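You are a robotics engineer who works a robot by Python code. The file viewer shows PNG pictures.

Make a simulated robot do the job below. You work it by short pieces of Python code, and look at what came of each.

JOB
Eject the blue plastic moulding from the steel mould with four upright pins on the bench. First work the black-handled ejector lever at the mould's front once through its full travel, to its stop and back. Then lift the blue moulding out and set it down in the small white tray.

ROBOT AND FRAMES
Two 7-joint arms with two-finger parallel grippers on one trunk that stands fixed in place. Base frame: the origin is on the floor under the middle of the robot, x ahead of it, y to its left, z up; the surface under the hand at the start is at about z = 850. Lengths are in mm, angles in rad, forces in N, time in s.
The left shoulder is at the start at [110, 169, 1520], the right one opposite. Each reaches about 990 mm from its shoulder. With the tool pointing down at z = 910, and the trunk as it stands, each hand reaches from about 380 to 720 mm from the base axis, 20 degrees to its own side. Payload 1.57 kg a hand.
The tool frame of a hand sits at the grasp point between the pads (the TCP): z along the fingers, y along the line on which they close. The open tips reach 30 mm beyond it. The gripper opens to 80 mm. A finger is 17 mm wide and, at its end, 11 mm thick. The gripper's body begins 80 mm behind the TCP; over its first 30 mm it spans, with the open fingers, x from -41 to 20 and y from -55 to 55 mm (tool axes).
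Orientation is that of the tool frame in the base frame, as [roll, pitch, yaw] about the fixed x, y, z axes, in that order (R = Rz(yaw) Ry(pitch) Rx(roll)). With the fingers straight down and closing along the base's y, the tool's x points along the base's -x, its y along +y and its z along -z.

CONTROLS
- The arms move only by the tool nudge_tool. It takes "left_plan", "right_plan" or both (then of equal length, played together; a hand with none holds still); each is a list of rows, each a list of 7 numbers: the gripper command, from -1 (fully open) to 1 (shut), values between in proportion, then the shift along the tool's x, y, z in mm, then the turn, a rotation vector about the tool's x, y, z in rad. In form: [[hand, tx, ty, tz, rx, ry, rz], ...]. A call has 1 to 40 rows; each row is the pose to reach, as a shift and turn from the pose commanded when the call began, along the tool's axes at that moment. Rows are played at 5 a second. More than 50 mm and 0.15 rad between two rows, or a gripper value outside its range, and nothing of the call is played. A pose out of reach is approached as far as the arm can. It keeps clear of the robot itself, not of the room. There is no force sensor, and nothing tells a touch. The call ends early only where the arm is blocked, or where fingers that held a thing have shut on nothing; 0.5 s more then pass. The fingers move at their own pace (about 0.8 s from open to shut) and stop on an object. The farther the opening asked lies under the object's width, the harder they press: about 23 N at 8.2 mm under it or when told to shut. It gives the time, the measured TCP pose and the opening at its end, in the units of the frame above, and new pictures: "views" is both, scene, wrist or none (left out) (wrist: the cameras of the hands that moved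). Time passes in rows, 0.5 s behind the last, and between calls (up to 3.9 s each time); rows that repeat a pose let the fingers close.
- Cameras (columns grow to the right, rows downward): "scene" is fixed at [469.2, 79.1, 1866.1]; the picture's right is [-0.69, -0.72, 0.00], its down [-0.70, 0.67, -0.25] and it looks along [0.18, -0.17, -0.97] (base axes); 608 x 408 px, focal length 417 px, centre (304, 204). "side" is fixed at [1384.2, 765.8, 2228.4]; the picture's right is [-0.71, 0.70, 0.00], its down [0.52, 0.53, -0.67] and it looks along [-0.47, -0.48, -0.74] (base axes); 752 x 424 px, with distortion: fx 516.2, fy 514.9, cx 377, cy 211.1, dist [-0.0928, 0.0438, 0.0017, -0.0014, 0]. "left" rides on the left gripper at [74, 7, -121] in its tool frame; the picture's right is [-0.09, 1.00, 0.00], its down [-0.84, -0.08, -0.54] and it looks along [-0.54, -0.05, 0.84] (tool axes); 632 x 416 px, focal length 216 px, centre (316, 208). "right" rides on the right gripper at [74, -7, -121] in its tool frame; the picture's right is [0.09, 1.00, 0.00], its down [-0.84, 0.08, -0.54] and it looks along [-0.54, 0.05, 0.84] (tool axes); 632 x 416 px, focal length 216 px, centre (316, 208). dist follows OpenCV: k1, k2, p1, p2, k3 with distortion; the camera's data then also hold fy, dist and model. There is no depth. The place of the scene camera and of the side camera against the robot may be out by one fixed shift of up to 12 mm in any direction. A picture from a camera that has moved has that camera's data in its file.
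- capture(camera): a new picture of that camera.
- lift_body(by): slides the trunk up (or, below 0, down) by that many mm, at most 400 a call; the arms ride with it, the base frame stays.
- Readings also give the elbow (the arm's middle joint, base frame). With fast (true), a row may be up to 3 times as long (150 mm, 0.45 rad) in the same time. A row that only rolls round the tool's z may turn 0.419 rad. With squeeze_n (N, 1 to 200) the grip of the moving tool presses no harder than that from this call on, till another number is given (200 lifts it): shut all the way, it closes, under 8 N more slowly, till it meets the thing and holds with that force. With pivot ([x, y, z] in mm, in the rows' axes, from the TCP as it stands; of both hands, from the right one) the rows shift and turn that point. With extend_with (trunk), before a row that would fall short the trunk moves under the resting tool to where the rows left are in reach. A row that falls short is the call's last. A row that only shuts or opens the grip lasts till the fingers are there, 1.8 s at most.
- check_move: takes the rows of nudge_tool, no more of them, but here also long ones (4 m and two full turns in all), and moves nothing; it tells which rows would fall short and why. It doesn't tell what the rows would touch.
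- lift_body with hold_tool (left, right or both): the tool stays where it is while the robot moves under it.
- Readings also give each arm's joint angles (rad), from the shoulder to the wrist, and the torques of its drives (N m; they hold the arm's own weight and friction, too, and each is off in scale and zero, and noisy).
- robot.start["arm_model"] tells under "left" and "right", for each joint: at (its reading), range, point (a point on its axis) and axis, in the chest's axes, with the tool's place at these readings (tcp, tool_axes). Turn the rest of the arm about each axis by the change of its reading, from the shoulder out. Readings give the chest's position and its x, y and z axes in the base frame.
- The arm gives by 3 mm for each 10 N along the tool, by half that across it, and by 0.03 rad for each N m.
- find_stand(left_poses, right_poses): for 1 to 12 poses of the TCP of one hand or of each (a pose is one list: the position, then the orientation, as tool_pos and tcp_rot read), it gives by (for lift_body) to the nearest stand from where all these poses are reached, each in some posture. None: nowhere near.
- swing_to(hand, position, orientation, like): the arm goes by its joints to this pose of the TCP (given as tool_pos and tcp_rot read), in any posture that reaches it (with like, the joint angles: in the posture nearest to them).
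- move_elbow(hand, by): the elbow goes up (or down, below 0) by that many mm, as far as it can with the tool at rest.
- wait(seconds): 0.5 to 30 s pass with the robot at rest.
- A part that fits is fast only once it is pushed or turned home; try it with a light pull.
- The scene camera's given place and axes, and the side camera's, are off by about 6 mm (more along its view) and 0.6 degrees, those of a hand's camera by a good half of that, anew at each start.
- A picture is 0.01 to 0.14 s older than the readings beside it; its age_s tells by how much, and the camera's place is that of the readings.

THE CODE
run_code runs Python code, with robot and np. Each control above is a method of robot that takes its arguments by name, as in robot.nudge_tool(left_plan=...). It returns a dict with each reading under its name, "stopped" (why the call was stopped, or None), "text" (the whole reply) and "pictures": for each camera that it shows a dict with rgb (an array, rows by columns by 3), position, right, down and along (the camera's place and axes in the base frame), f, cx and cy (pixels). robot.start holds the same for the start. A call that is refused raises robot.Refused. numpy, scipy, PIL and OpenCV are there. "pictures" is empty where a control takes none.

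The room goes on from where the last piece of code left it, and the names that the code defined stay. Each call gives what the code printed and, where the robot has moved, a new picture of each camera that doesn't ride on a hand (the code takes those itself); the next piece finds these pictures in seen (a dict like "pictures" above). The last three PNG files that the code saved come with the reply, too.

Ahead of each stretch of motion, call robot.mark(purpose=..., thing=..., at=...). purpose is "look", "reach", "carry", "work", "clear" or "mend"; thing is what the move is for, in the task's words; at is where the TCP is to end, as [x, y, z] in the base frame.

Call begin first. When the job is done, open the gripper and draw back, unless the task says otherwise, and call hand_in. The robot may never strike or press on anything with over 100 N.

Request:
begin()

```text
The code runs in /workdir/runs/start0.
t: 0.0
left_tool_pos: [688.0, 203.9, 1167.0]
left_tcp_rot: [-3.141, 0.0, 3.141]
left_gripper_width: 79.9
left_joint angles: [0.737, 0.574, -0.449, 0.049, 0.122, -0.62, 0.188]
left_joint torques: [-0.39, 12.6, 0.89, 2.81, 0.01, 0.01, 0.04]
left_elbow: [493.1, 242.5, 1419.4]
right_tool_pos: [638.3, -315.9, 1165.8]
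right_tcp_rot: [-3.141, -0.001, -3.141]
right_gripper_width: 80.2
right_joint angles: [1.18, 0.595, -0.592, 0.047, 0.204, -0.609, 0.051]
right_joint torques: [0.22, 9.1, 2.48, 2.96, -0.06, -0.1, -0.06]
right_elbow: [440.2, -326.4, 1422.7]
trunk travel left (down, up): [-834.0, 56.0]
chest position: [4.7, 0.3, 1434.3]
chest axes: [[1.0, 0.0, -0.0034], [0.0, 1.0, 0.0003], [0.0034, -0.0003, 1.0]]
at 0 s; pictures: scene, side
```

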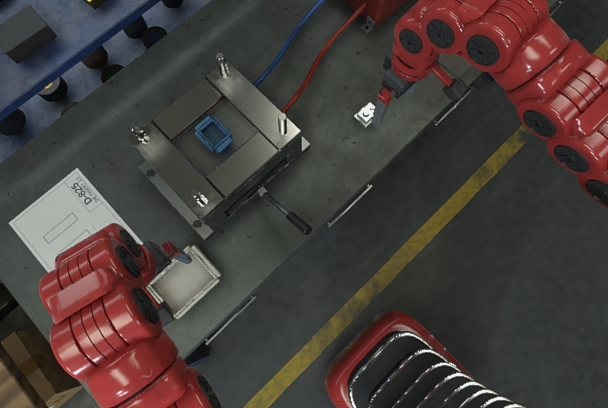

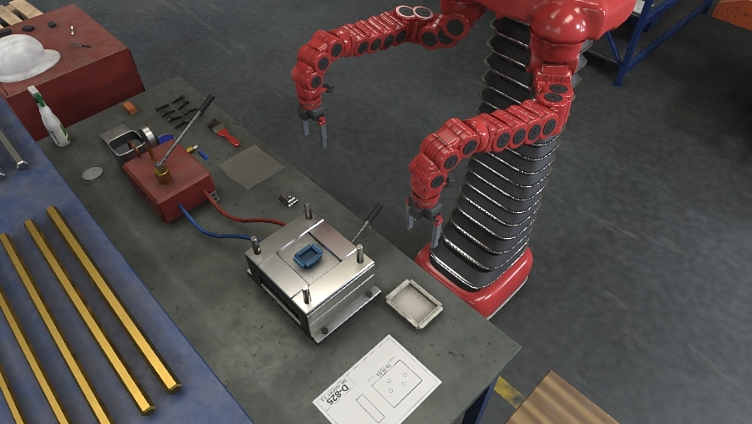

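```python
from PIL import Image
import cv2, json
print({k:(v if k not in('pictures','text') else '...') for k,v in robot.start.items()})
P={}
for c in ['scene','side','left','right']:
    r=robot.capture(c)
    P[c]=r['pictures'][c]
    print(c,{k:v for k,v in P[c].items() if k!='rgb'})
def crop(p,box,s,name):
    im=Image.fromarray(p['rgb']).crop(box)
    im=im.resize((im.width*s,im.height*s),Image.BICUBIC); im.save(name)
crop(P['scene'],(120,40,330,260),5,'a.png')
crop(P['side'],(230,180,460,350),5,'b.png')
Image.fromarray(np.vstack([P['left']['rgb'],P['right']['rgb']])).resize((1264,1664),Image.BICUBIC).save('c.png')
```

```text
{'stopped': None, 'text': '...', 't': 0.0, 'left_tool_pos': [688.0, 203.9, 1167.0], 'left_tcp_rot': [-3.141, 0.0, 3.141], 'left_gripper_width': 79.9, 'left_joint angles': [0.737, 0.574, -0.449, 0.049, 0.122, -0.62, 0.188], 'left_joint torques': [-0.39, 12.6, 0.89, 2.81, 0.01, 0.01, 0.04], 'left_elbow': [493.1, 242.5, 1419.4], 'right_tool_pos': [638.3, -315.9, 1165.8], 'right_tcp_rot': [-3.141, -0.001, -3.141], 'right_gripper_width': 80.2, 'right_joint angles': [1.18, 0.595, -0.592, 0.047, 0.204, -0.609, 0.051], 'right_joint torques': [0.22, 9.1, 2.48, 2.96, -0.06, -0.1, -0.06], 'right_elbow': [440.2, -326.4, 1422.7], 'trunk travel left (down, up)': [-834.0, 56.0], 'chest position': [4.7, 0.3, 1434.3], 'chest axes': [[1.0, 0.0, -0.0034], [0.0, 1.0, 0.0003], [0.0034, -0.0003, 1.0]], 'pictures': '...', 'arm_model': {'left': {'at': [0.73705, 0.57352, -0.44838, 0.04939, 0.122, -0.61907, 0.18937], 'range': [[-2.46091, 2.46091], [-0.41888, 0.64577], [-0.62832, 0.62832], [-0.29671, 0.64577], [-2.86234, 2.86234], [-0.68068, 0.68068], [-3.00197, 3.00197]], 'point': [[104.9, 169.9, 85.9], [167.4, 226.1, -71.0], [264.3, 280.4, -54.3], [487.5, 241.1, -15.4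], [541.7, 230.7, 1.2], [679.6, 204.3, -48.2], [680.0, 204.2, -108.2]], 'axis': [[-0.0034, 0.0003, 1.0], [2.0163, -2.2214, 0.0075], [-0.2277, -0.2001, 1.9769], [-0.6091, -3.9256, -0.4674], [-0.9404, 0.1803, -0.2885], [-0.5645, -2.9464, -0.0009], [-0.0059, 0.0008, 1.0]], 'slides': [False, False, False, False, False, False, False], 'tcp': [680.9, 204.1, -263.2], 'tool_axes': [[-1.0, 0.0, -0.0059], [0.0, 1.0, -0.0008], [0.0059, -0.0008, -1.0]]}, 'right': {'at': [1.17914, 0.59428, -0.59236, 0.04643, 0.20368, -0.60964, 0.05061], 'range': [[-2.46091, 2.46091], [-0.41888, 0.64577], [-0.62832, 0.62832], [-0.29671, 0.64577], [-2.86234, 2.86234], [-0.68068, 0.68068], [-3.00197, 3.00197]], 'point': [[104.9, -168.9, 86.0], [138.1, -248.1, -68.1], [207.1, -331.0, -45.6], [434.4, -324.9, -11.0], [489.9, -322.1, 4.0], [629.8, -315.0, -48.2], [630.2, -314.9, -108.2]], 'axis': [[0.0034, -0.0003, -1.0], [-2.7729, -1.1451, -0.0089], [0.1674, -0.3901, -1.9544], [-0.0127, -3.9228, 0.7819], [0.964, 0.049, 0.2614], [0.1521, -2.9961, 0.0005], [0.0064, 0.0001, -1.0]], 'slides': [False, False, False, False, False, False, False], 'tcp': [631.2, -314.9, -263.2], 'tool_axes': [[-1.0, -0.0001, -0.0064], [-0.0001, 1.0, 0.0001], [0.0064, 0.0001, -1.0]]}}}
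Traceback (most recent call last):
  File "code1", line 7, in <module>
    r=robot.capture(c)
TypeError: Robot.__getattr__.<locals>.call() takes 0 positional arguments but 1 was given
at 0 s; pictures: none, as the robot has not moved
```

```python
P={}
for c in ['scene','side','left','right']:
    r=robot.capture(camera=c)
    P[c]=r['pictures'][c]
    print(c,{k:v for k,v in P[c].items() if k!='rgb'})
def crop(p,box,s,name):
    im=Image.fromarray(p['rgb']).crop(box)
    im=im.resize((im.width*s,im.height*s),Image.BICUBIC); im.save(name)
crop(P['scene'],(120,40,330,260),5,'a.png')
crop(P['side'],(230,180,460,350),5,'b.png')
Image.fromarray(np.vstack([P['left']['rgb'],P['right']['rgb']])).resize((1264,1664),Image.BICUBIC).save('c.png')
```

```text
scene {'position': array([ 469.2,   79.1, 1866.1]), 'right': array([-0.6935, -0.7204,  0.    ]), 'down': array([-0.6973,  0.6713, -0.2514]), 'along': array([ 0.1811, -0.1743, -0.9679]), 'f': 417.2, 'cx': 304.0, 'cy': 204.0, 'age_s': 0.033}
side {'position': array([1384.2,  765.8, 2228.4]), 'right': array([-0.7142,  0.6999,  0.    ]), 'down': array([ 0.5203,  0.5309, -0.669 ]), 'along': array([-0.4682, -0.4778, -0.7433]), 'f': 516.2, 'cx': 377.0, 'cy': 211.1, 'fy': 514.9, 'dist': array([-0.0928,  0.0438,  0.0017, -0.0014,  0.    ]), 'model': 'radial', 'age_s': 0.033}
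left {'position': array([ 614.2,  211.3, 1285.2]), 'right': array([ 9.270e-02,  9.956e-01, -8.000e-04]), 'down': array([ 0.8367, -0.0775,  0.5422]), 'along': array([ 0.5398, -0.0509, -0.8403]), 'f': 215.5, 'cx': 316.0, 'cy': 208.0, 'age_s': 0.047}
right {'position': array([ 564.9, -323. , 1287.2]), 'right': array([-0.0931,  0.9956,  0.0015]), 'down': array([0.8367, 0.0775, 0.5421]), 'along': array([ 0.5396,  0.0517, -0.8403]), 'f': 215.5, 'cx': 316.0, 'cy': 208.0, 'age_s': 0.028}
at 0 s; pictures: a.png, b.png, c.png
```

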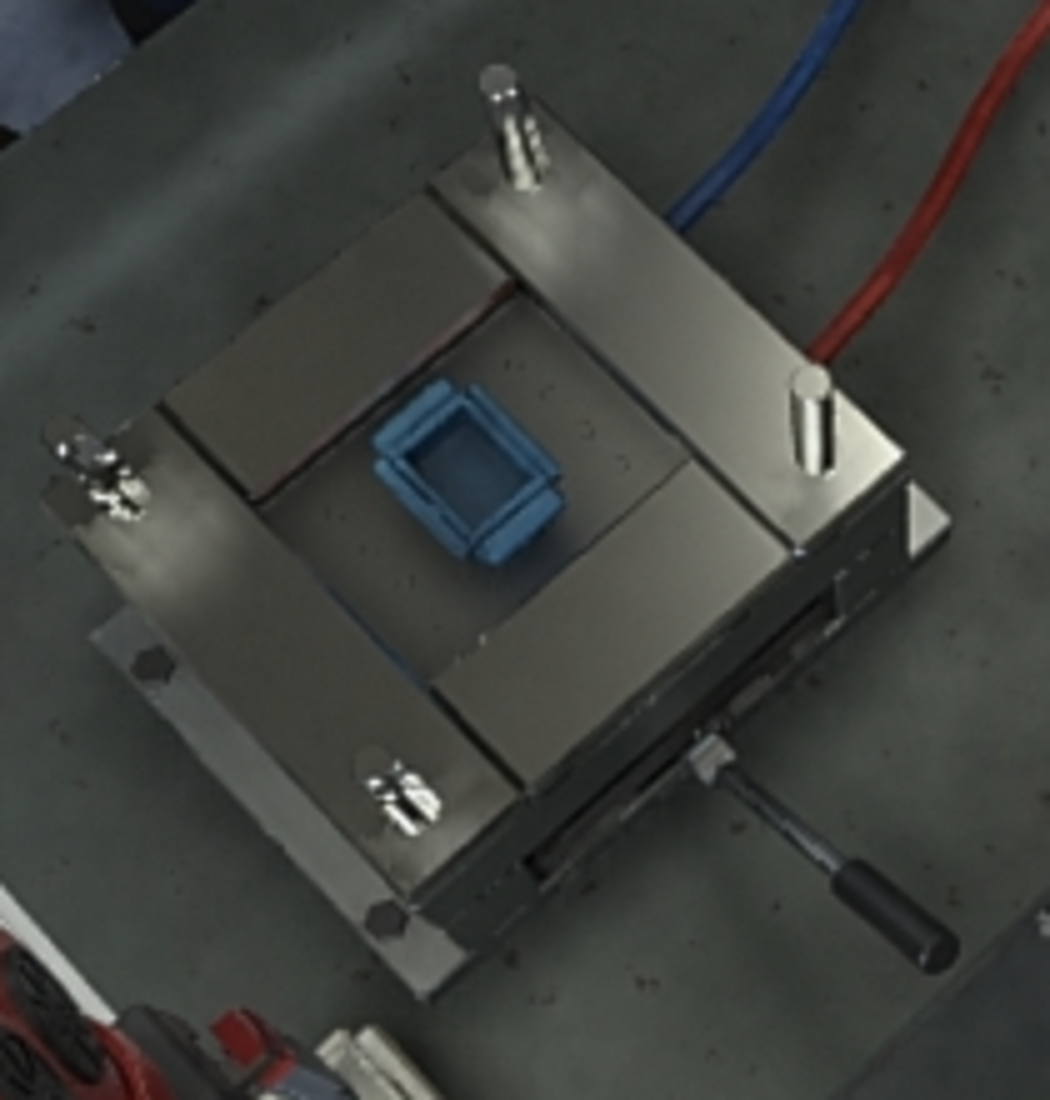

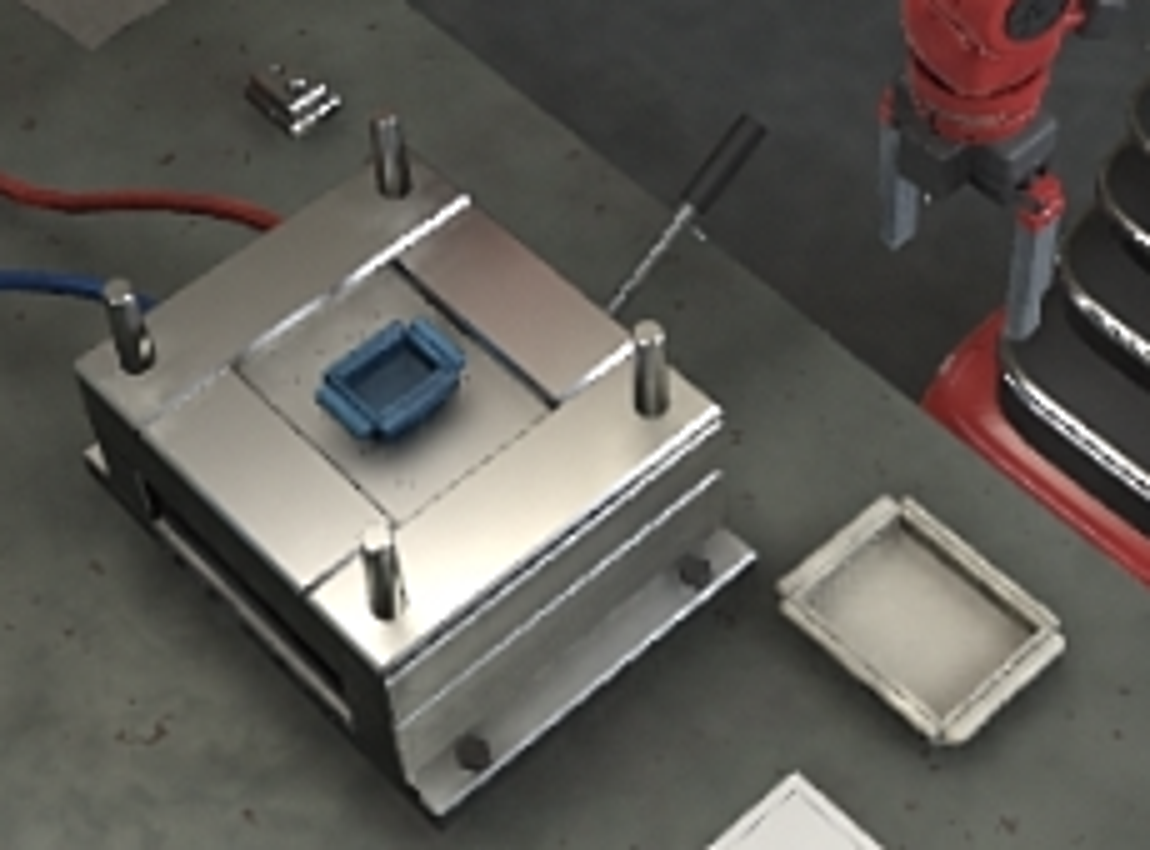

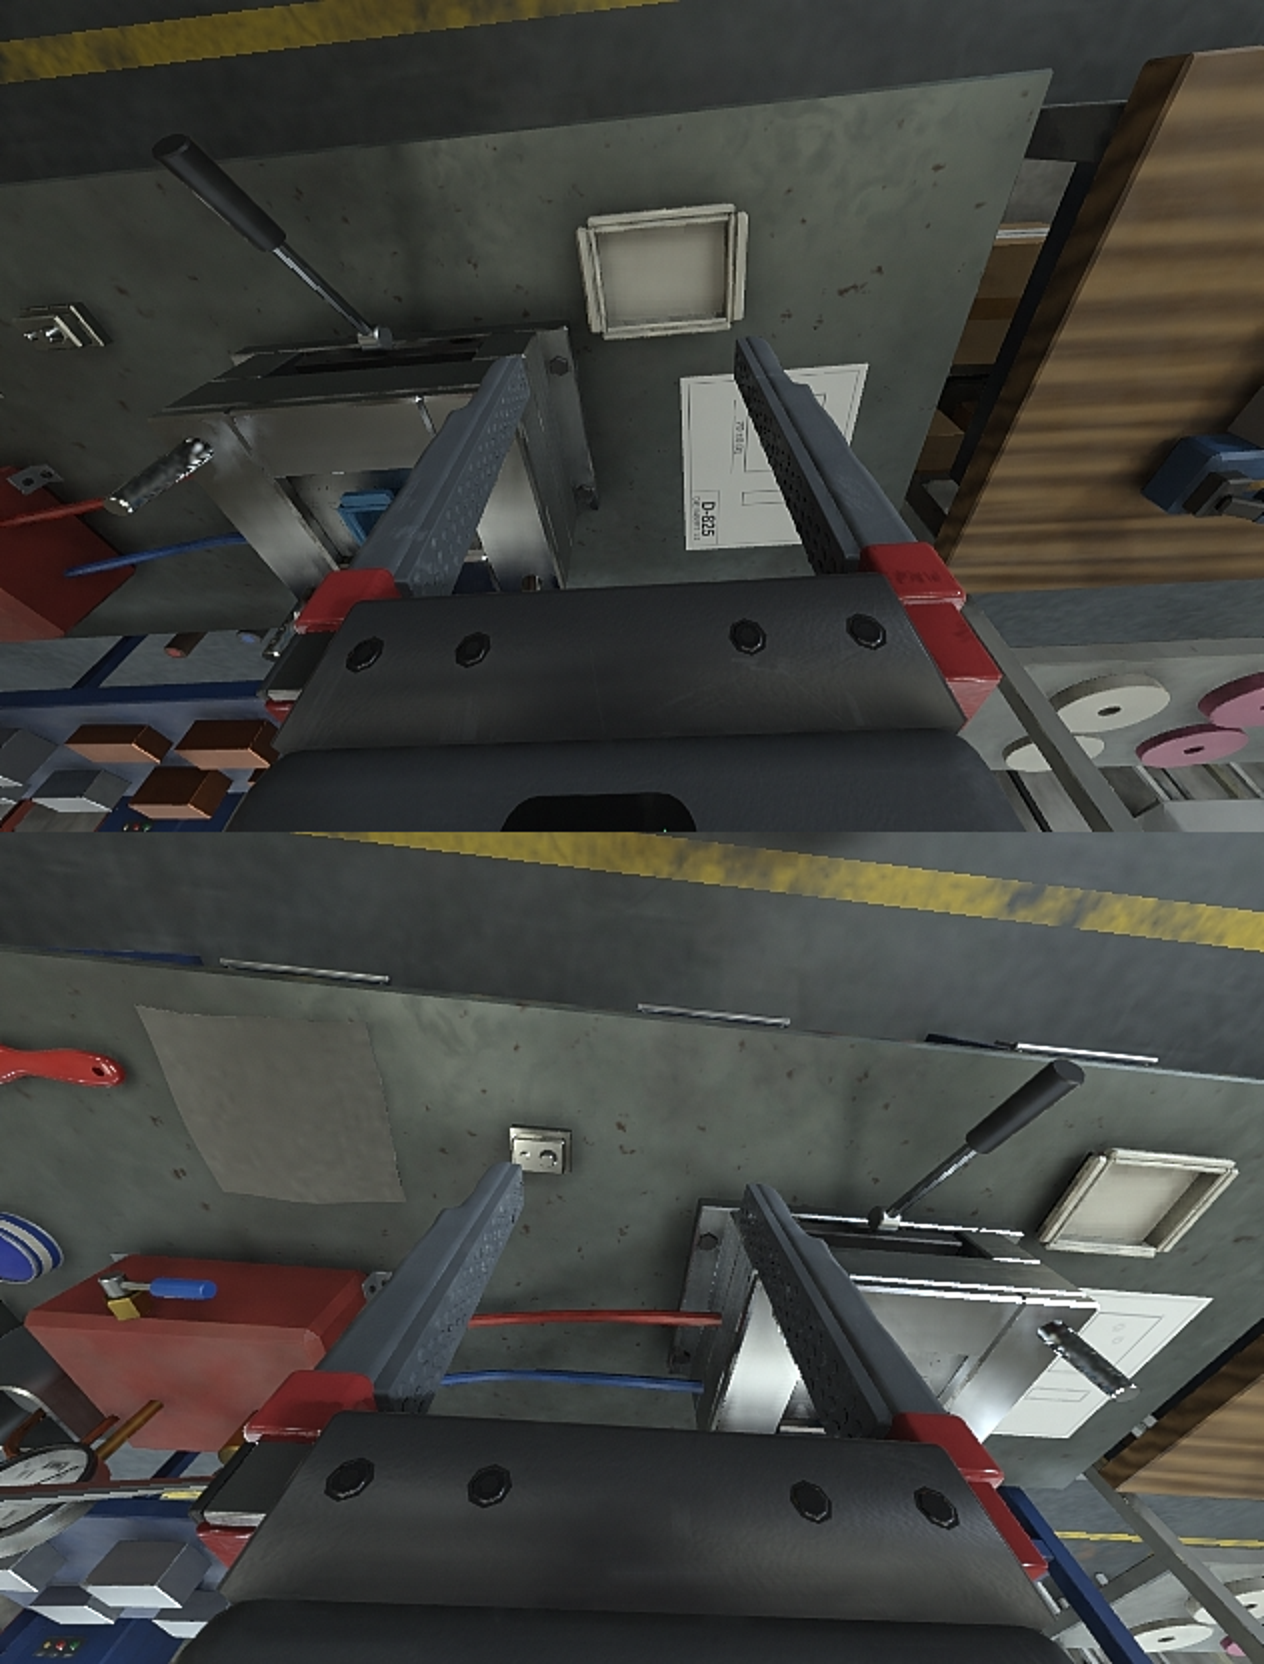

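```python
crop(P['left'],(60,50,240,200),7,'a.png')
crop(P['right'],(410,100,570,230),7,'b.png')
crop(P['scene'],(240,170,330,250),12,'c.png')
def ray(p,uv):
    u,v=uv
    if 'dist' in p:
        K=np.array([[p['f'],0,p['cx']],[0,p['fy'],p['cy']],[0,0,1]])
        x,y=cv2.undistortPoints(np.array([[[u,v]]],float),K,np.array(p['dist']))[0,0]
    else:
        x,y=(u-p['cx'])/p['f'],(v-p['cy'])/p['f']
    d=p['along']+x*p['right']+y*p['down']
    return np.array(p['position'],float),d/np.linalg.norm(d)
def tri(obs):
    A=np.zeros((3,3));b=np.zeros(3);rs=[]
    for p,uv in obs:
        o,d=ray(p,uv);M=np.eye(3)-np.outer(d,d);A+=M;b+=M@o;rs.append((o,M))
    X=np.linalg.solve(A,b)
    return X.round(1),[round(float(np.linalg.norm(M@(X-o))),1) for o,M in rs]
def proj(p,X):
    d=np.array(X,float)-p['position'];z=d@p['along'];x=d@p['right']/z;y=d@p['down']/z
    if 'dist' in p:
        k1,k2,p1,p2,k3=p['dist'];r2=x*x+y*y;k=1+k1*r2+k2*r2*r2
        x,y=x*k+2*p1*x*y+p2*(r2+2*x*x),y*k+p1*(r2+2*y*y)+2*p2*x*y
        return np.array([p['cx']+p['f']*x,p['cy']+p['fy']*y])
    return np.array([p['cx']+p['f']*x,p['cy']+p['f']*y])
def onz(p,uv,z):
    o,d=ray(p,uv);return (o+d*(z-o[2])/d[2]).round(1)
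```

```text
at 0 s; pictures: a.png, b.png, c.png
```

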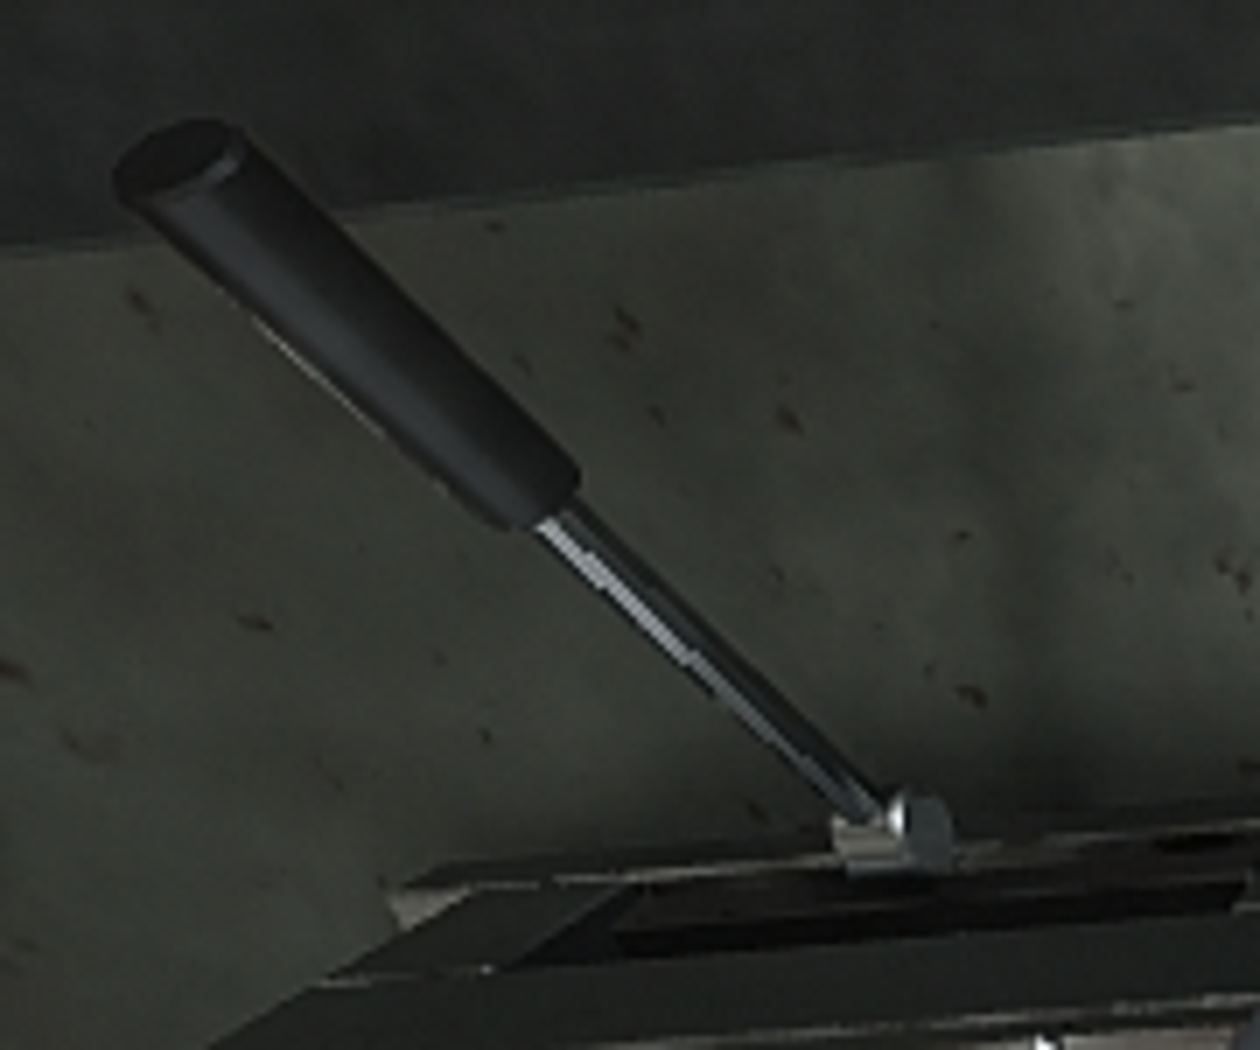

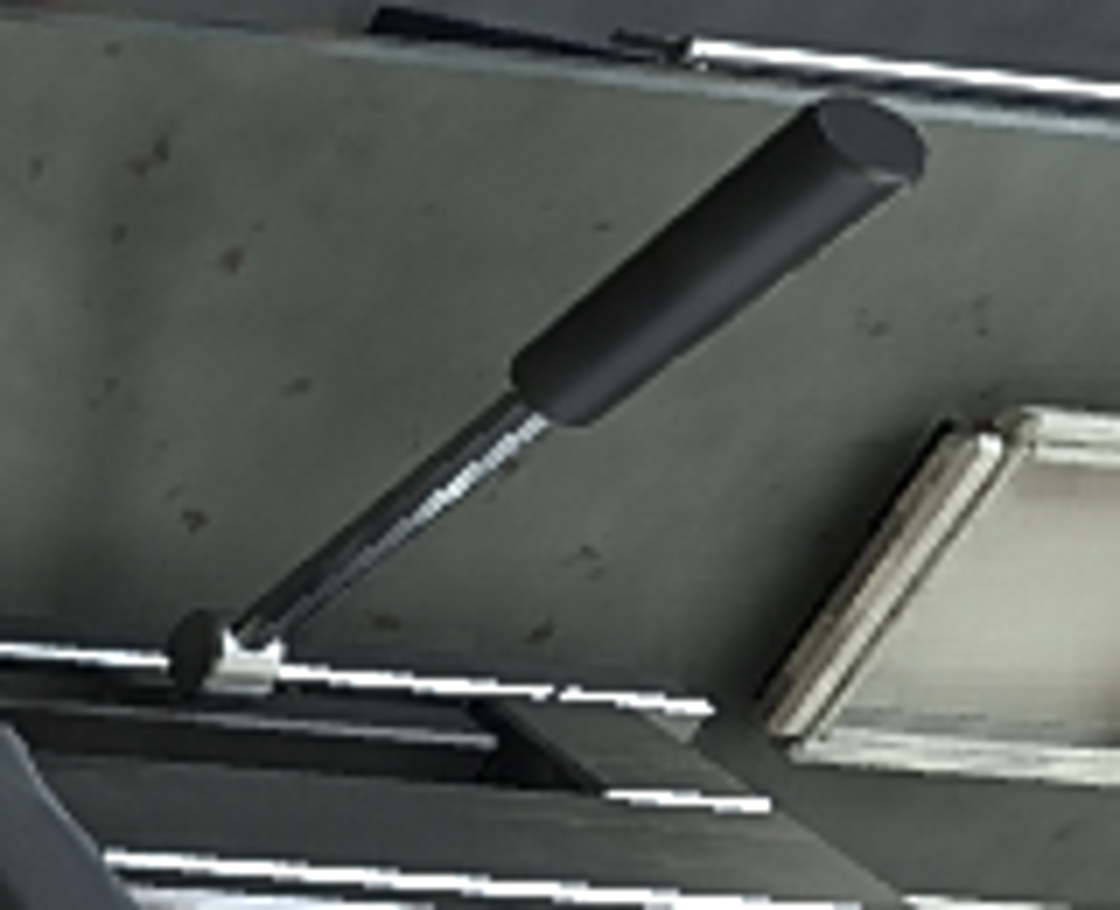

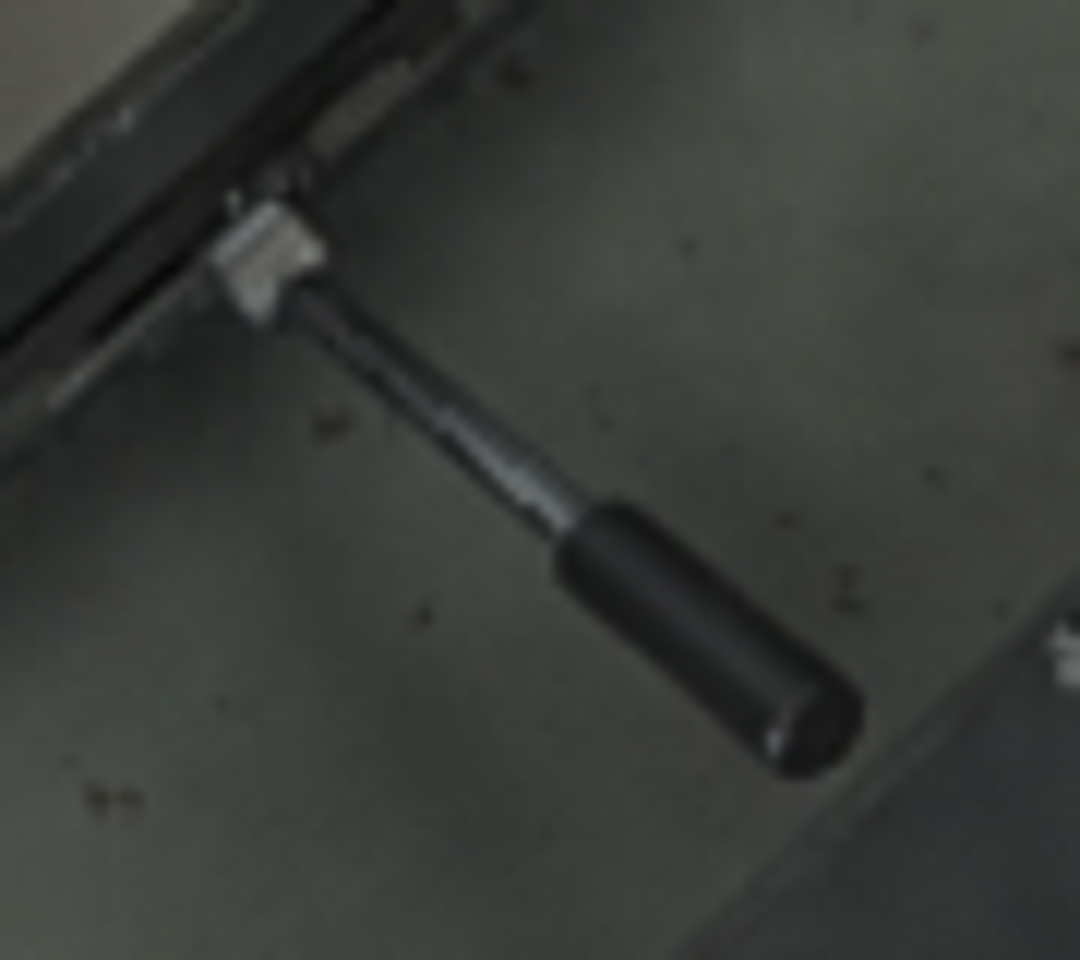

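```python
L,R_,S,D=P['left'],P['right'],P['scene'],P['side']
l=lambda x,y:(L,(60+x/7,50+y/7)); r_=lambda x,y:(R_,(410+x/7,100+y/7)); s12=lambda x,y:(S,(240+x/12,170+y/12))
s5=lambda x,y:(S,(120+x/5,40+y/5)); d5=lambda x,y:(D,(230+x/5,180+y/5))
for n,o in dict(tip=[l(178,163),r_(872,138),s12(818,727),d5(755,122)],hb=[l(535,492),r_(555,388),s12(597,545),d5(693,205)],hub=[l(893,838),r_(226,657),s12(268,260)]).items():
    print(n,tri(o),tri(o[:2]), tri(o[2:]) if len(o)>3 else '')
for n,o in dict(pin_fr=[s5(811,382),d5(385,120),(L,(119/2,506/2))],pin_br=[s5(497,80),d5(119,290)],pin_fl=[s5(372,765),d5(649,330),(R_,(1127/2,(1392-832)/2))],pin_bl=[s5(62,437),d5(376,535)],
  c_fl=[s5(411,903),d5(722,410),(R_,(1098/2,(1302-832)/2))],c_bl=[s5(42,505),d5(385,668)],
  blue_br=[s5(457,382),d5(320,380)],blue_fr=[s5(563,482),d5(408,320)],blue_fl=[s5(478,560),d5(466,372)],blue_bl=[s5(372,452),d5(375,437)],
  pk_br=[s5(520,283),d5(236,363)],pk_fr=[s5(692,457),d5(395,258)],pk_fl=[s5(432,682),d5(555,404)],pk_bl=[s5(255,500),d5(395,523)]).items():
    print(n,tri(o),tri(o[:2]))
crop(P['left'],(270,80,400,190),8,'a.png')
crop(P['right'],(510,140,632,230),8,'b.png')
crop(P['scene'],(135,235,235,330),10,'c.png')
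```

```text
tip (array([ 588. ,  -41.4, 1001.1]), [7.4, 5.5, 4.9, 9.2]) (array([ 593.4,  -45.7, 1001.4]), [0.9, 0.9]) (array([581.5, -40. , 998.8]), [3.8, 3.8])
hb (array([645.4, -41.4, 964.9]), [6.2, 7.6, 4.6, 10.1]) (array([651.4, -45.8, 964.1]), [0.2, 0.2]) (array([638.9, -39.1, 963.7]), [4.0, 4.0])
hub (array([748.7, -45.5, 902.6]), [2.6, 5.0, 7.6]) (array([752.5, -46.5, 902.9]), [1.1, 1.1]) 
pin_fr (array([ 787.4, -156.6, 1070.2]), [6.0, 5.8, 4.5]) (array([ 785.1, -159.7, 1064.3]), [4.8, 4.8])
pin_br (array([ 983. , -159.1, 1068.6]), [3.8, 3.8]) (array([ 983. , -159.1, 1068.6]), [3.8, 3.8])
pin_fl (array([ 788.5,   78.1, 1071.5]), [3.8, 7.0, 9.1]) (array([ 783.9,   79.2, 1069. ]), [2.9, 2.9])
pin_bl (array([ 982.8,   79.4, 1067.9]), [1.6, 1.6]) (array([ 982.8,   79.4, 1067.9]), [1.6, 1.6])
c_fl (array([760.2, 107. , 996.2]), [4.8, 7.8, 9.4]) (array([755.1, 107.5, 992.3]), [3.9, 3.9])
c_bl (array([1009.5,  106.7,  994.8]), [2.3, 2.3]) (array([1009.5,  106.7,  994.8]), [2.3, 2.3])
blue_br (array([ 917.6,  -63.8, 1010.4]), [2.7, 2.7]) (array([ 917.6,  -63.8, 1010.4]), [2.7, 2.7])
blue_fr (array([ 849.9,  -66. , 1006.1]), [3.5, 3.5]) (array([ 849.9,  -66. , 1006.1]), [3.5, 3.5])
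blue_fl (array([ 849.2,  -14.4, 1002.5]), [4.2, 4.2]) (array([ 849.2,  -14.4, 1002.5]), [4.2, 4.2])
blue_bl (array([ 919.4,  -13.5, 1005.7]), [4.4, 4.4]) (array([ 919.4,  -13.5, 1005.7]), [4.4, 4.4])
pk_br (array([ 941.3, -118.6,  998.1]), [3.5, 3.5]) (array([ 941.3, -118.6,  998.1]), [3.5, 3.5])
pk_fr (array([ 821.3, -116. ,  998.8]), [4.7, 4.7]) (array([ 821.3, -116. ,  998.8]), [4.7, 4.7])
pk_fl (array([823.6,  36.3, 994.8]), [3.8, 3.8]) (array([823.6,  36.3, 994.8]), [3.8, 3.8])
pk_bl (array([944.9,  36.6, 994.9]), [2.5, 2.5]) (array([944.9,  36.6, 994.9]), [2.5, 2.5])
at 0 s; pictures: a.png, b.png, c.png
```

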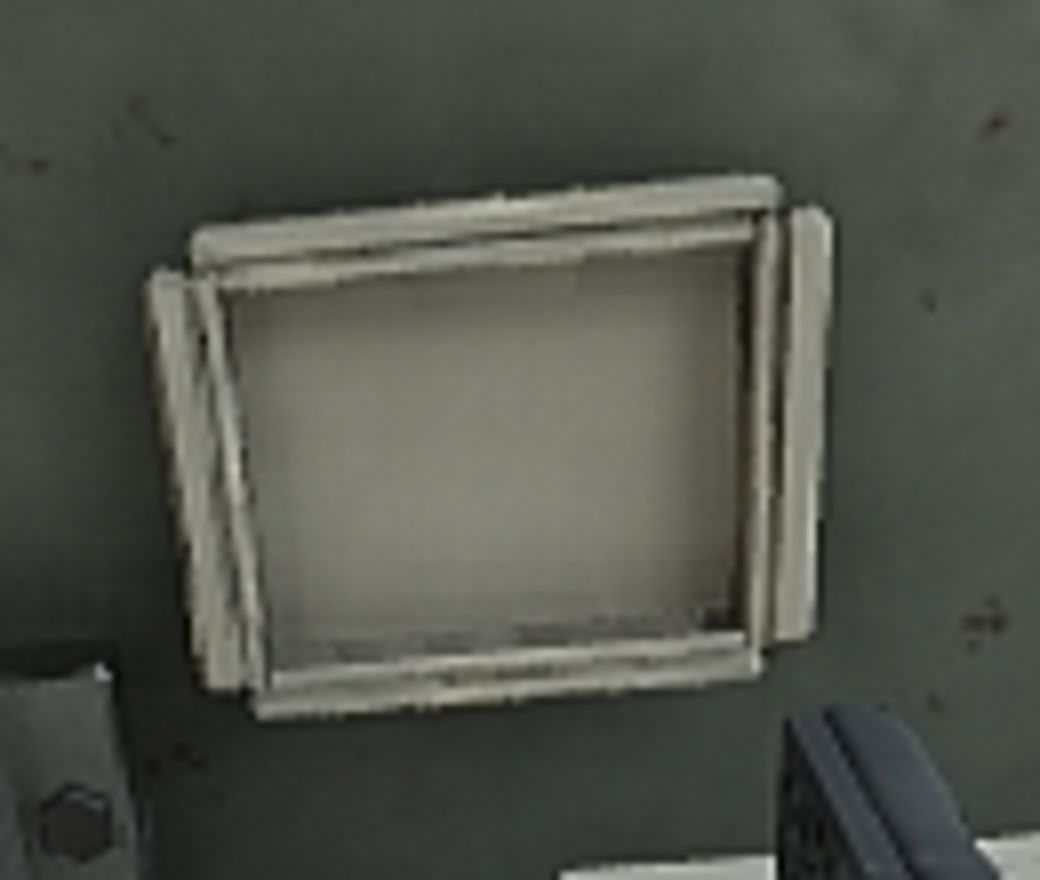

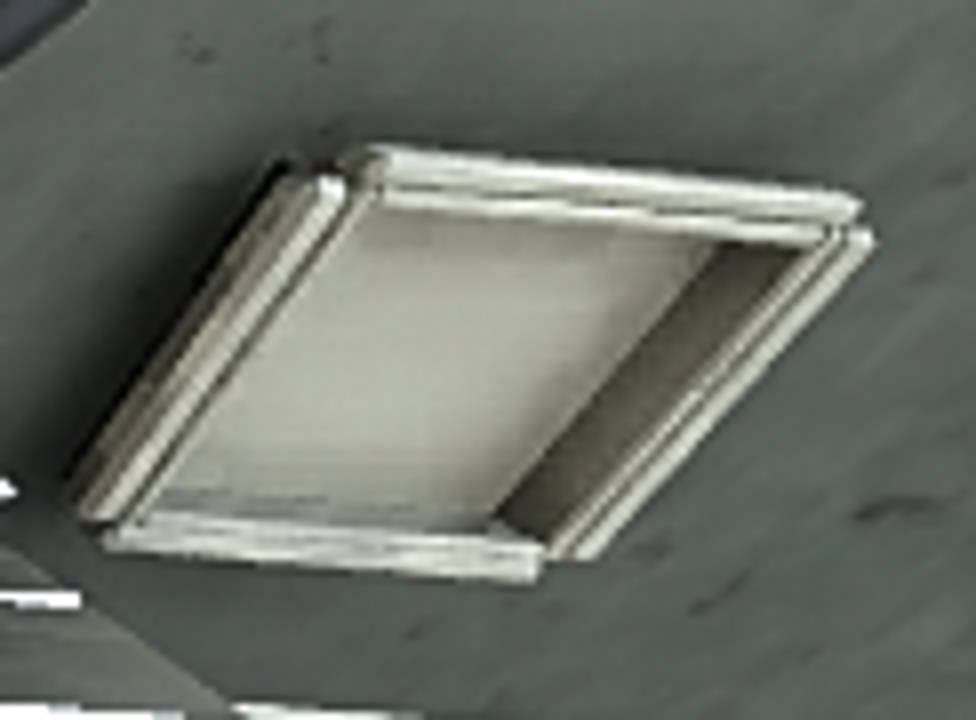

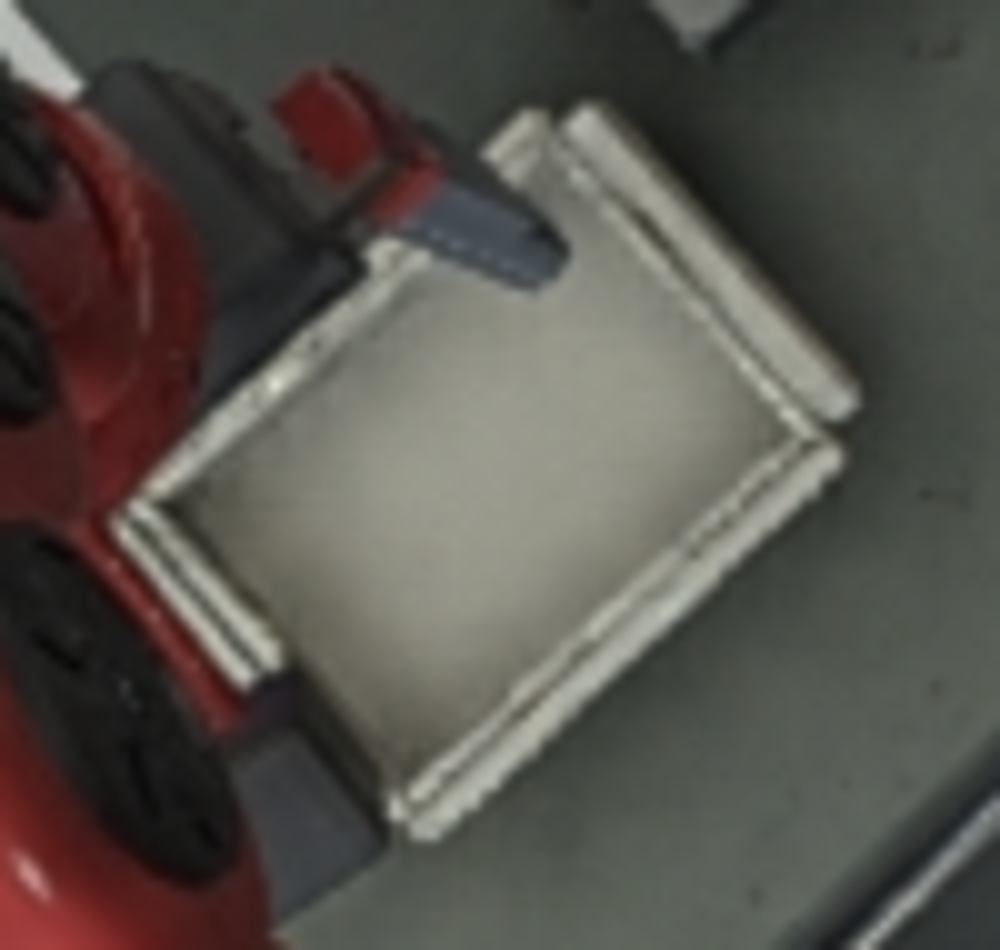

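```python
from scipy.optimize import least_squares
from scipy.spatial.transform import Rotation as Rot
l8=lambda x,y:(L,(270+x/8,80+y/8)); r8=lambda x,y:(R_,(510+x/8,140+y/8)); s10=lambda x,y:(S,(135+x/10,235+y/10))
for k in P: P[k]['name']=k
OBS=dict(tip=[l(178,163),r_(872,138),s12(818,727),d5(755,122)],hb=[l(535,492),r_(555,388),s12(597,545),d5(693,205)],hub=[l(893,838),r_(226,657),s12(268,260)],
 pin_fr=[s5(811,382),d5(385,120),(L,(119/2,506/2))],pin_br=[s5(497,80),d5(119,290)],pin_fl=[s5(372,765),d5(649,330),(R_,(1127/2,(1392-832)/2))],pin_bl=[s5(62,437),d5(376,535)],
  c_fl=[s5(411,903),d5(722,410),(R_,(1098/2,(1302-832)/2))],c_bl=[s5(42,505),d5(385,668)],
  pk_br=[s5(520,283),d5(236,363)],pk_fr=[s5(692,457),d5(395,258)],pk_fl=[s5(432,682),d5(555,404)],pk_bl=[s5(255,500),d5(395,523)],
  t_nr=[l8(218,290),r8(378,205),s10(800,437),d5(902,515)],t_nl=[l8(755,243),r8(812,248),s10(402,792),d5(1040,630)],t_fl=[l8(745,635),r8(545,545),s10(152,503),d5(935,722)],t_fr=[l8(270,675),r8(148,510),s10(548,165),d5(797,598)],
  bi_br=[s5(465,404),d5(339,383)],bi_fr=[s5(529,473),d5(402,337)],bi_fl=[s5(474,525),d5(437,372)],bi_bl=[s5(404,457),d5(375,416)],
  base_fl=[l8(107,670),s5(424,998),d5(757,555),r_(712,708)])
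def adj(p,q):
    p2=dict(p);Rm=Rot.from_rotvec(q[3:]).as_matrix()
    p2['position']=p['position']+q[:3]
    for k in('right','down','along'):p2[k]=Rm@p[k]
    return p2
cams=['scene','side','left','right'];names=list(OBS)
x0=np.concatenate([np.zeros(24)]+[tri(OBS[n])[0] for n in names])
def res(x):
    C={c:adj(P[c],x[6*i:6*i+6]) for i,c in enumerate(cams)};out=[]
    for i,c in enumerate(cams):
        s=(6,0.007) if i<2 else (2,0.004)
        out+=list(x[6*i:6*i+3]/s[0])+list(x[6*i+3:6*i+6]/s[1])
    for j,n in enumerate(names):
        for p,uv in OBS[n]: out+=list((proj(C[p['name']],x[24+3*j:27+3*j])-uv)/0.5)
    return np.array(out)
sol=least_squares(res,x0,loss='soft_l1');x=sol.x
print(sol.cost,x[:24].reshape(4,6).round(4))
Q={c:x[6*i:6*i+6] for i,c in enumerate(cams)}
PT={n:x[24+3*j:27+3*j] for j,n in enumerate(names)}
for n in PT:print(n,PT[n].round(1))
v=PT['tip']-PT['hub'];print(np.linalg.norm(v),np.degrees(np.arctan2(v[2],-v[0])))
```

```text
13.68220516587779 [[ 4.8570e+00 -5.2087e+00 -1.2808e+00  1.0000e-04 -5.7000e-03 -2.2000e-03]
 [ 1.7575e+00  5.0040e-01  2.2105e+00 -5.8000e-03 -4.0000e-03  8.3000e-03]
 [-9.8170e-01 -1.9050e-01  2.0587e+00 -8.0000e-04  0.0000e+00 -1.5000e-03]
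 [ 2.7700e-01  5.9600e-01 -2.3600e+00 -3.1000e-03  2.3000e-03 -3.0000e-04]]
tip [ 592.5  -48.5 1001.2]
hb [650.3 -48.7 963.7]
hub [751.4 -49.2 902.2]
pin_fr [ 795.8 -169.1 1067.3]
pin_br [ 994.7 -168.8 1069.6]
pin_fl [ 794.4   70.6 1071.2]
pin_bl [ 993.1   71.3 1070.4]
c_fl [766.1  98.8 997. ]
c_bl [1020.2   98.5  997.8]
pk_br [ 952.8 -127.9  999.6]
pk_fr [ 832.8 -125.5 1000.6]
pk_fl [834.5  27.6 997.8]
pk_bl [955.7  28.1 997.5]
t_nr [680.4 171.  876.4]
t_nl [681.9 289.3 876.1]
t_fl [772.3 289.3 875.9]
t_fr [771.  170.8 875.9]
bi_br [ 920.4  -68.3 1006.8]
bi_fr [ 873.3  -66.2 1011. ]
bi_fl [ 873.3  -33.1 1007.3]
bi_bl [ 920.   -32.5 1007.5]
base_fl [767.  129.4 875.3]
187.17774069285414 31.921246338071743
at 0 s; pictures: none, as the robot has not moved
```

```python
R0=np.diag([-1.,1,-1])
def Rt(pitch=0,yaw=0):  # pitch>0: fingers lean forward (+x)
    return Rot.from_euler('z',yaw).as_matrix()@Rot.from_euler('y',-pitch).as_matrix()@R0
def pose(p,Rm): return [float(a) for a in p]+[float(a) for a in Rot.from_matrix(Rm).as_euler('xyz')]
print(Rt(0.3)[:,2])
hub=np.array([751.4,-48.8,902.2])
def lev(a,r=155,n=15):
    a=np.radians(a);return hub+r*np.array([-np.cos(a),0,np.sin(a)])+n*np.array([np.sin(a),0,np.cos(a)])
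for pit in (0,0.15,0.3,0.45):
    r=robot.find_stand(left_poses=[pose([896,-50,1018],Rt(pit)),pose([896,-50,1100],Rt(pit))]);print('mould',pit,r['text'])
    r=robot.find_stand(left_poses=[pose([896,-50,1018],Rt(pit)),pose([896,-50,1100],Rt(pit)),pose([726,230,885],Rt(pit))]);print('mould+tray',pit,r['text'])
for h in('left','right'):
  for pit in (0,0.3,-0.3):
    r=robot.find_stand(**{h+'_poses':[pose(lev(a),Rt(pit)) for a in (32,15,0,-10)]});print(h,pit,r['text'])
crop(P['scene'],(185,105,245,165),16,'a.png')
crop(P['side'],(280,230,340,285),16,'b.png')
crop(P['left'],(130,220,220,290),12,'c.png')
```

```text
[ 0.29552021  0.         -0.95533649]
mould 0 by: None
mould+tray 0 by: None
mould 0.15 by: None
mould+tray 0.15 by: None
mould 0.3 by: None
mould+tray 0.3 by: None
mould 0.45 by: None
mould+tray 0.45 by: None
left 0 by: -100.0
left 0.3 by: -100.0
left -0.3 by: None
right 0 by: 0.0
right 0.3 by: 0.0
right -0.3 by: -200.0
at 0 s; pictures: scene, side, a.png, b.png, c.png
```

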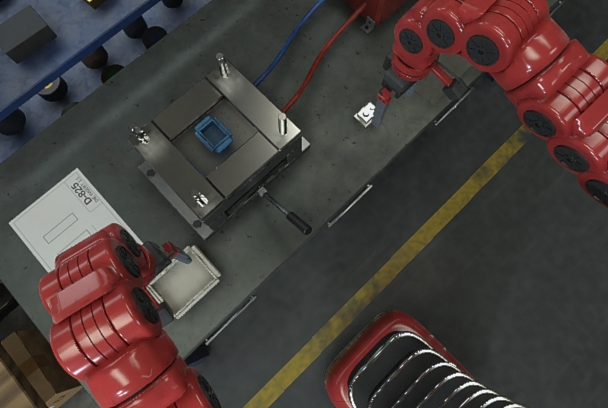

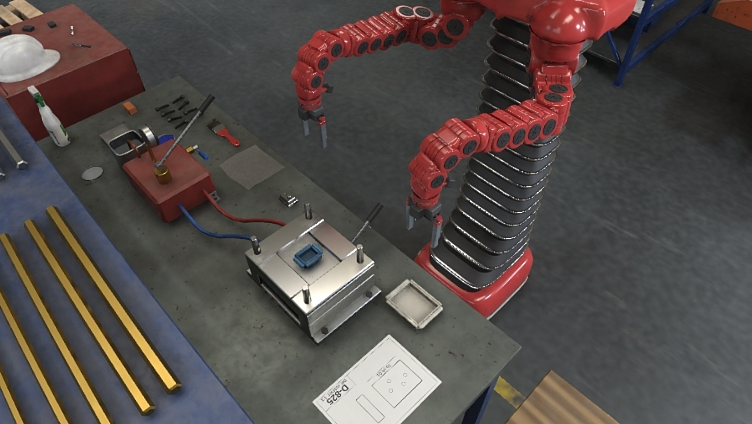

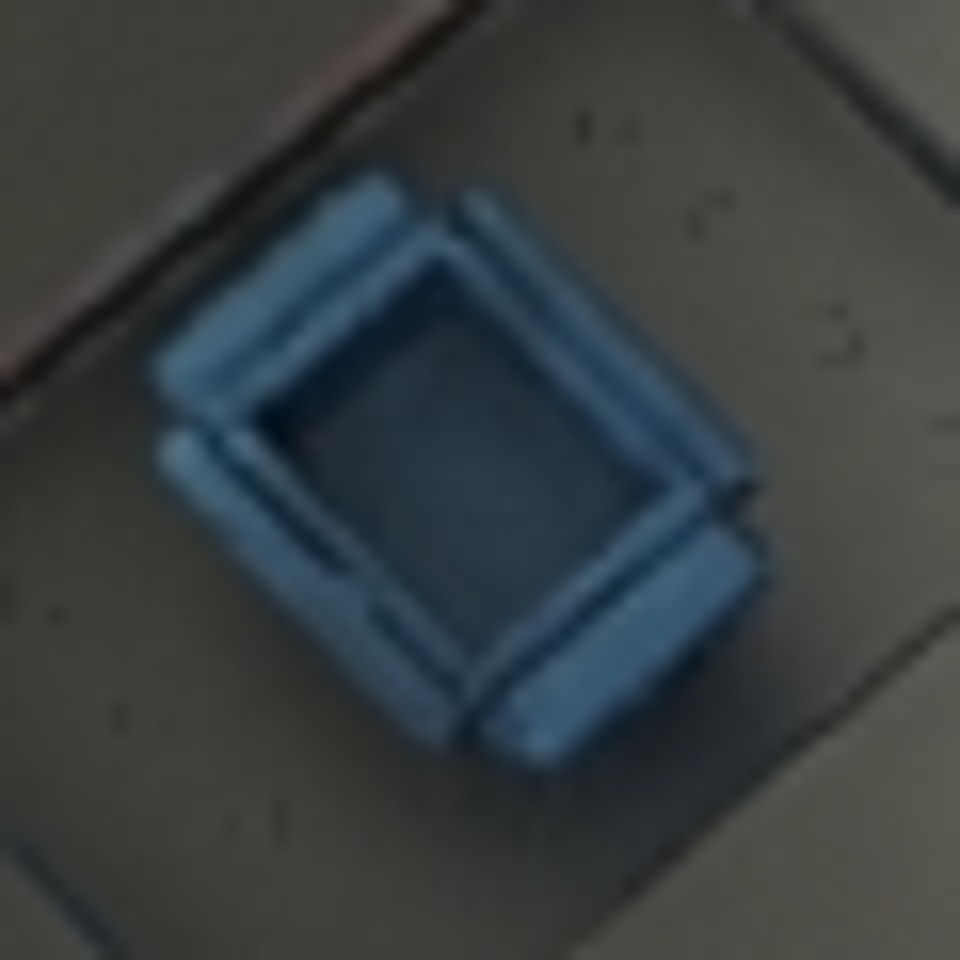

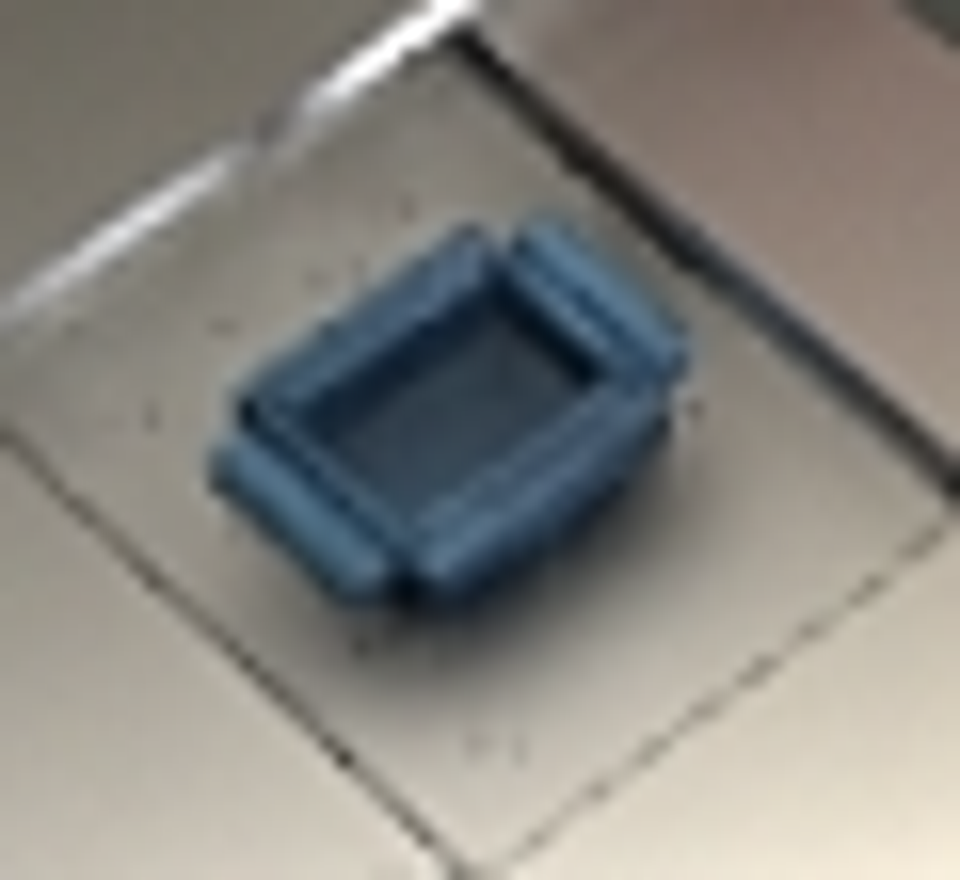

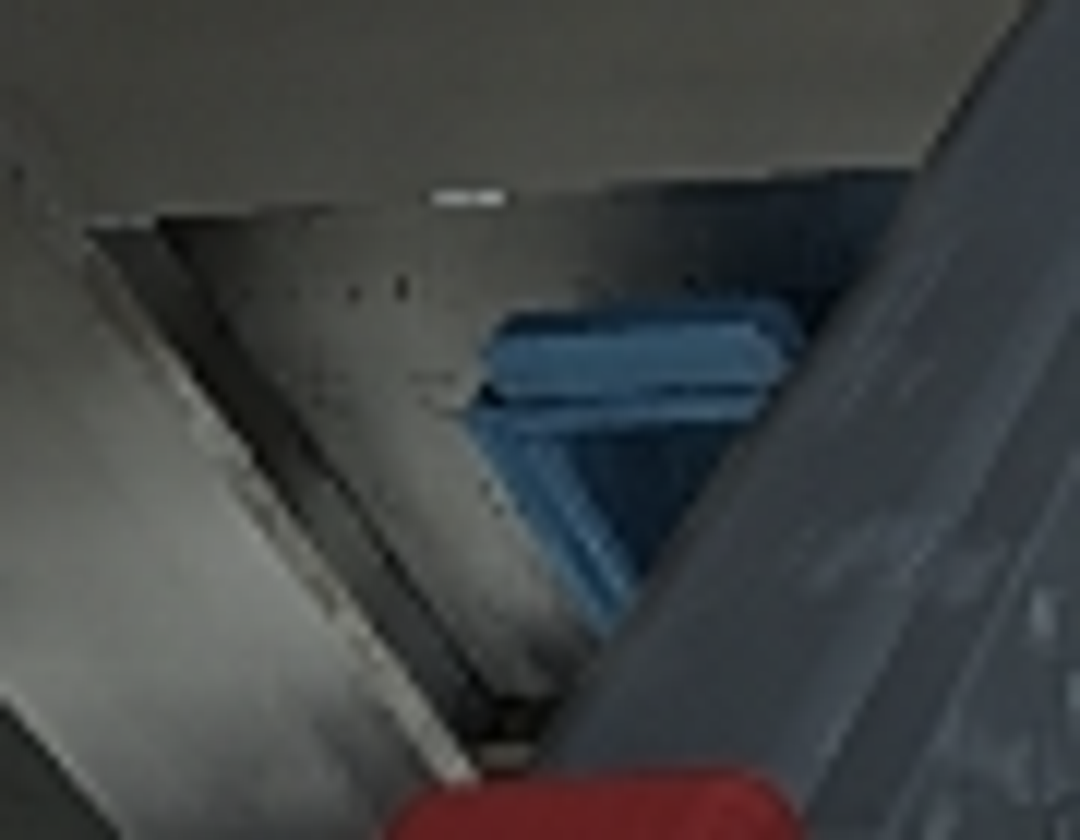

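```python
import time
t=time.time()
for h in('left','right'):
  for pit in (0.3,0.45,0.55,0.65,0.75,0.9):
    o=[]
    for p in ([896,-50,1012],[880,-50,1015],[870,-50,1090]):
        r=robot.find_stand(**{h+'_poses':[pose(p,Rt(pit))]});o.append(r['by'])
    r=robot.find_stand(**{h+'_poses':[pose([715,230,885],Rt(pit))]});o.append(r['by'])
    print(h,pit,o,round(time.time()-t))
```

```text
left 0.3 [None, None, None, -200.0] 0
left 0.45 [None, None, None, -100.0] 1
left 0.55 [None, None, None, -100.0] 1
left 0.65 [None, None, None, -100.0] 2
left 0.75 [None, None, None, -100.0] 2
left 0.9 [None, -300.0, -200.0, -100.0] 3
right 0.3 [None, None, None, None] 3
right 0.45 [None, None, None, None] 4
right 0.55 [None, None, None, None] 4
right 0.65 [None, None, -100.0, None] 5
right 0.75 [None, -300.0, -200.0, -200.0] 5
right 0.9 [-300.0, -300.0, -200.0, -200.0] 6
at 0 s; pictures: scene, side
```

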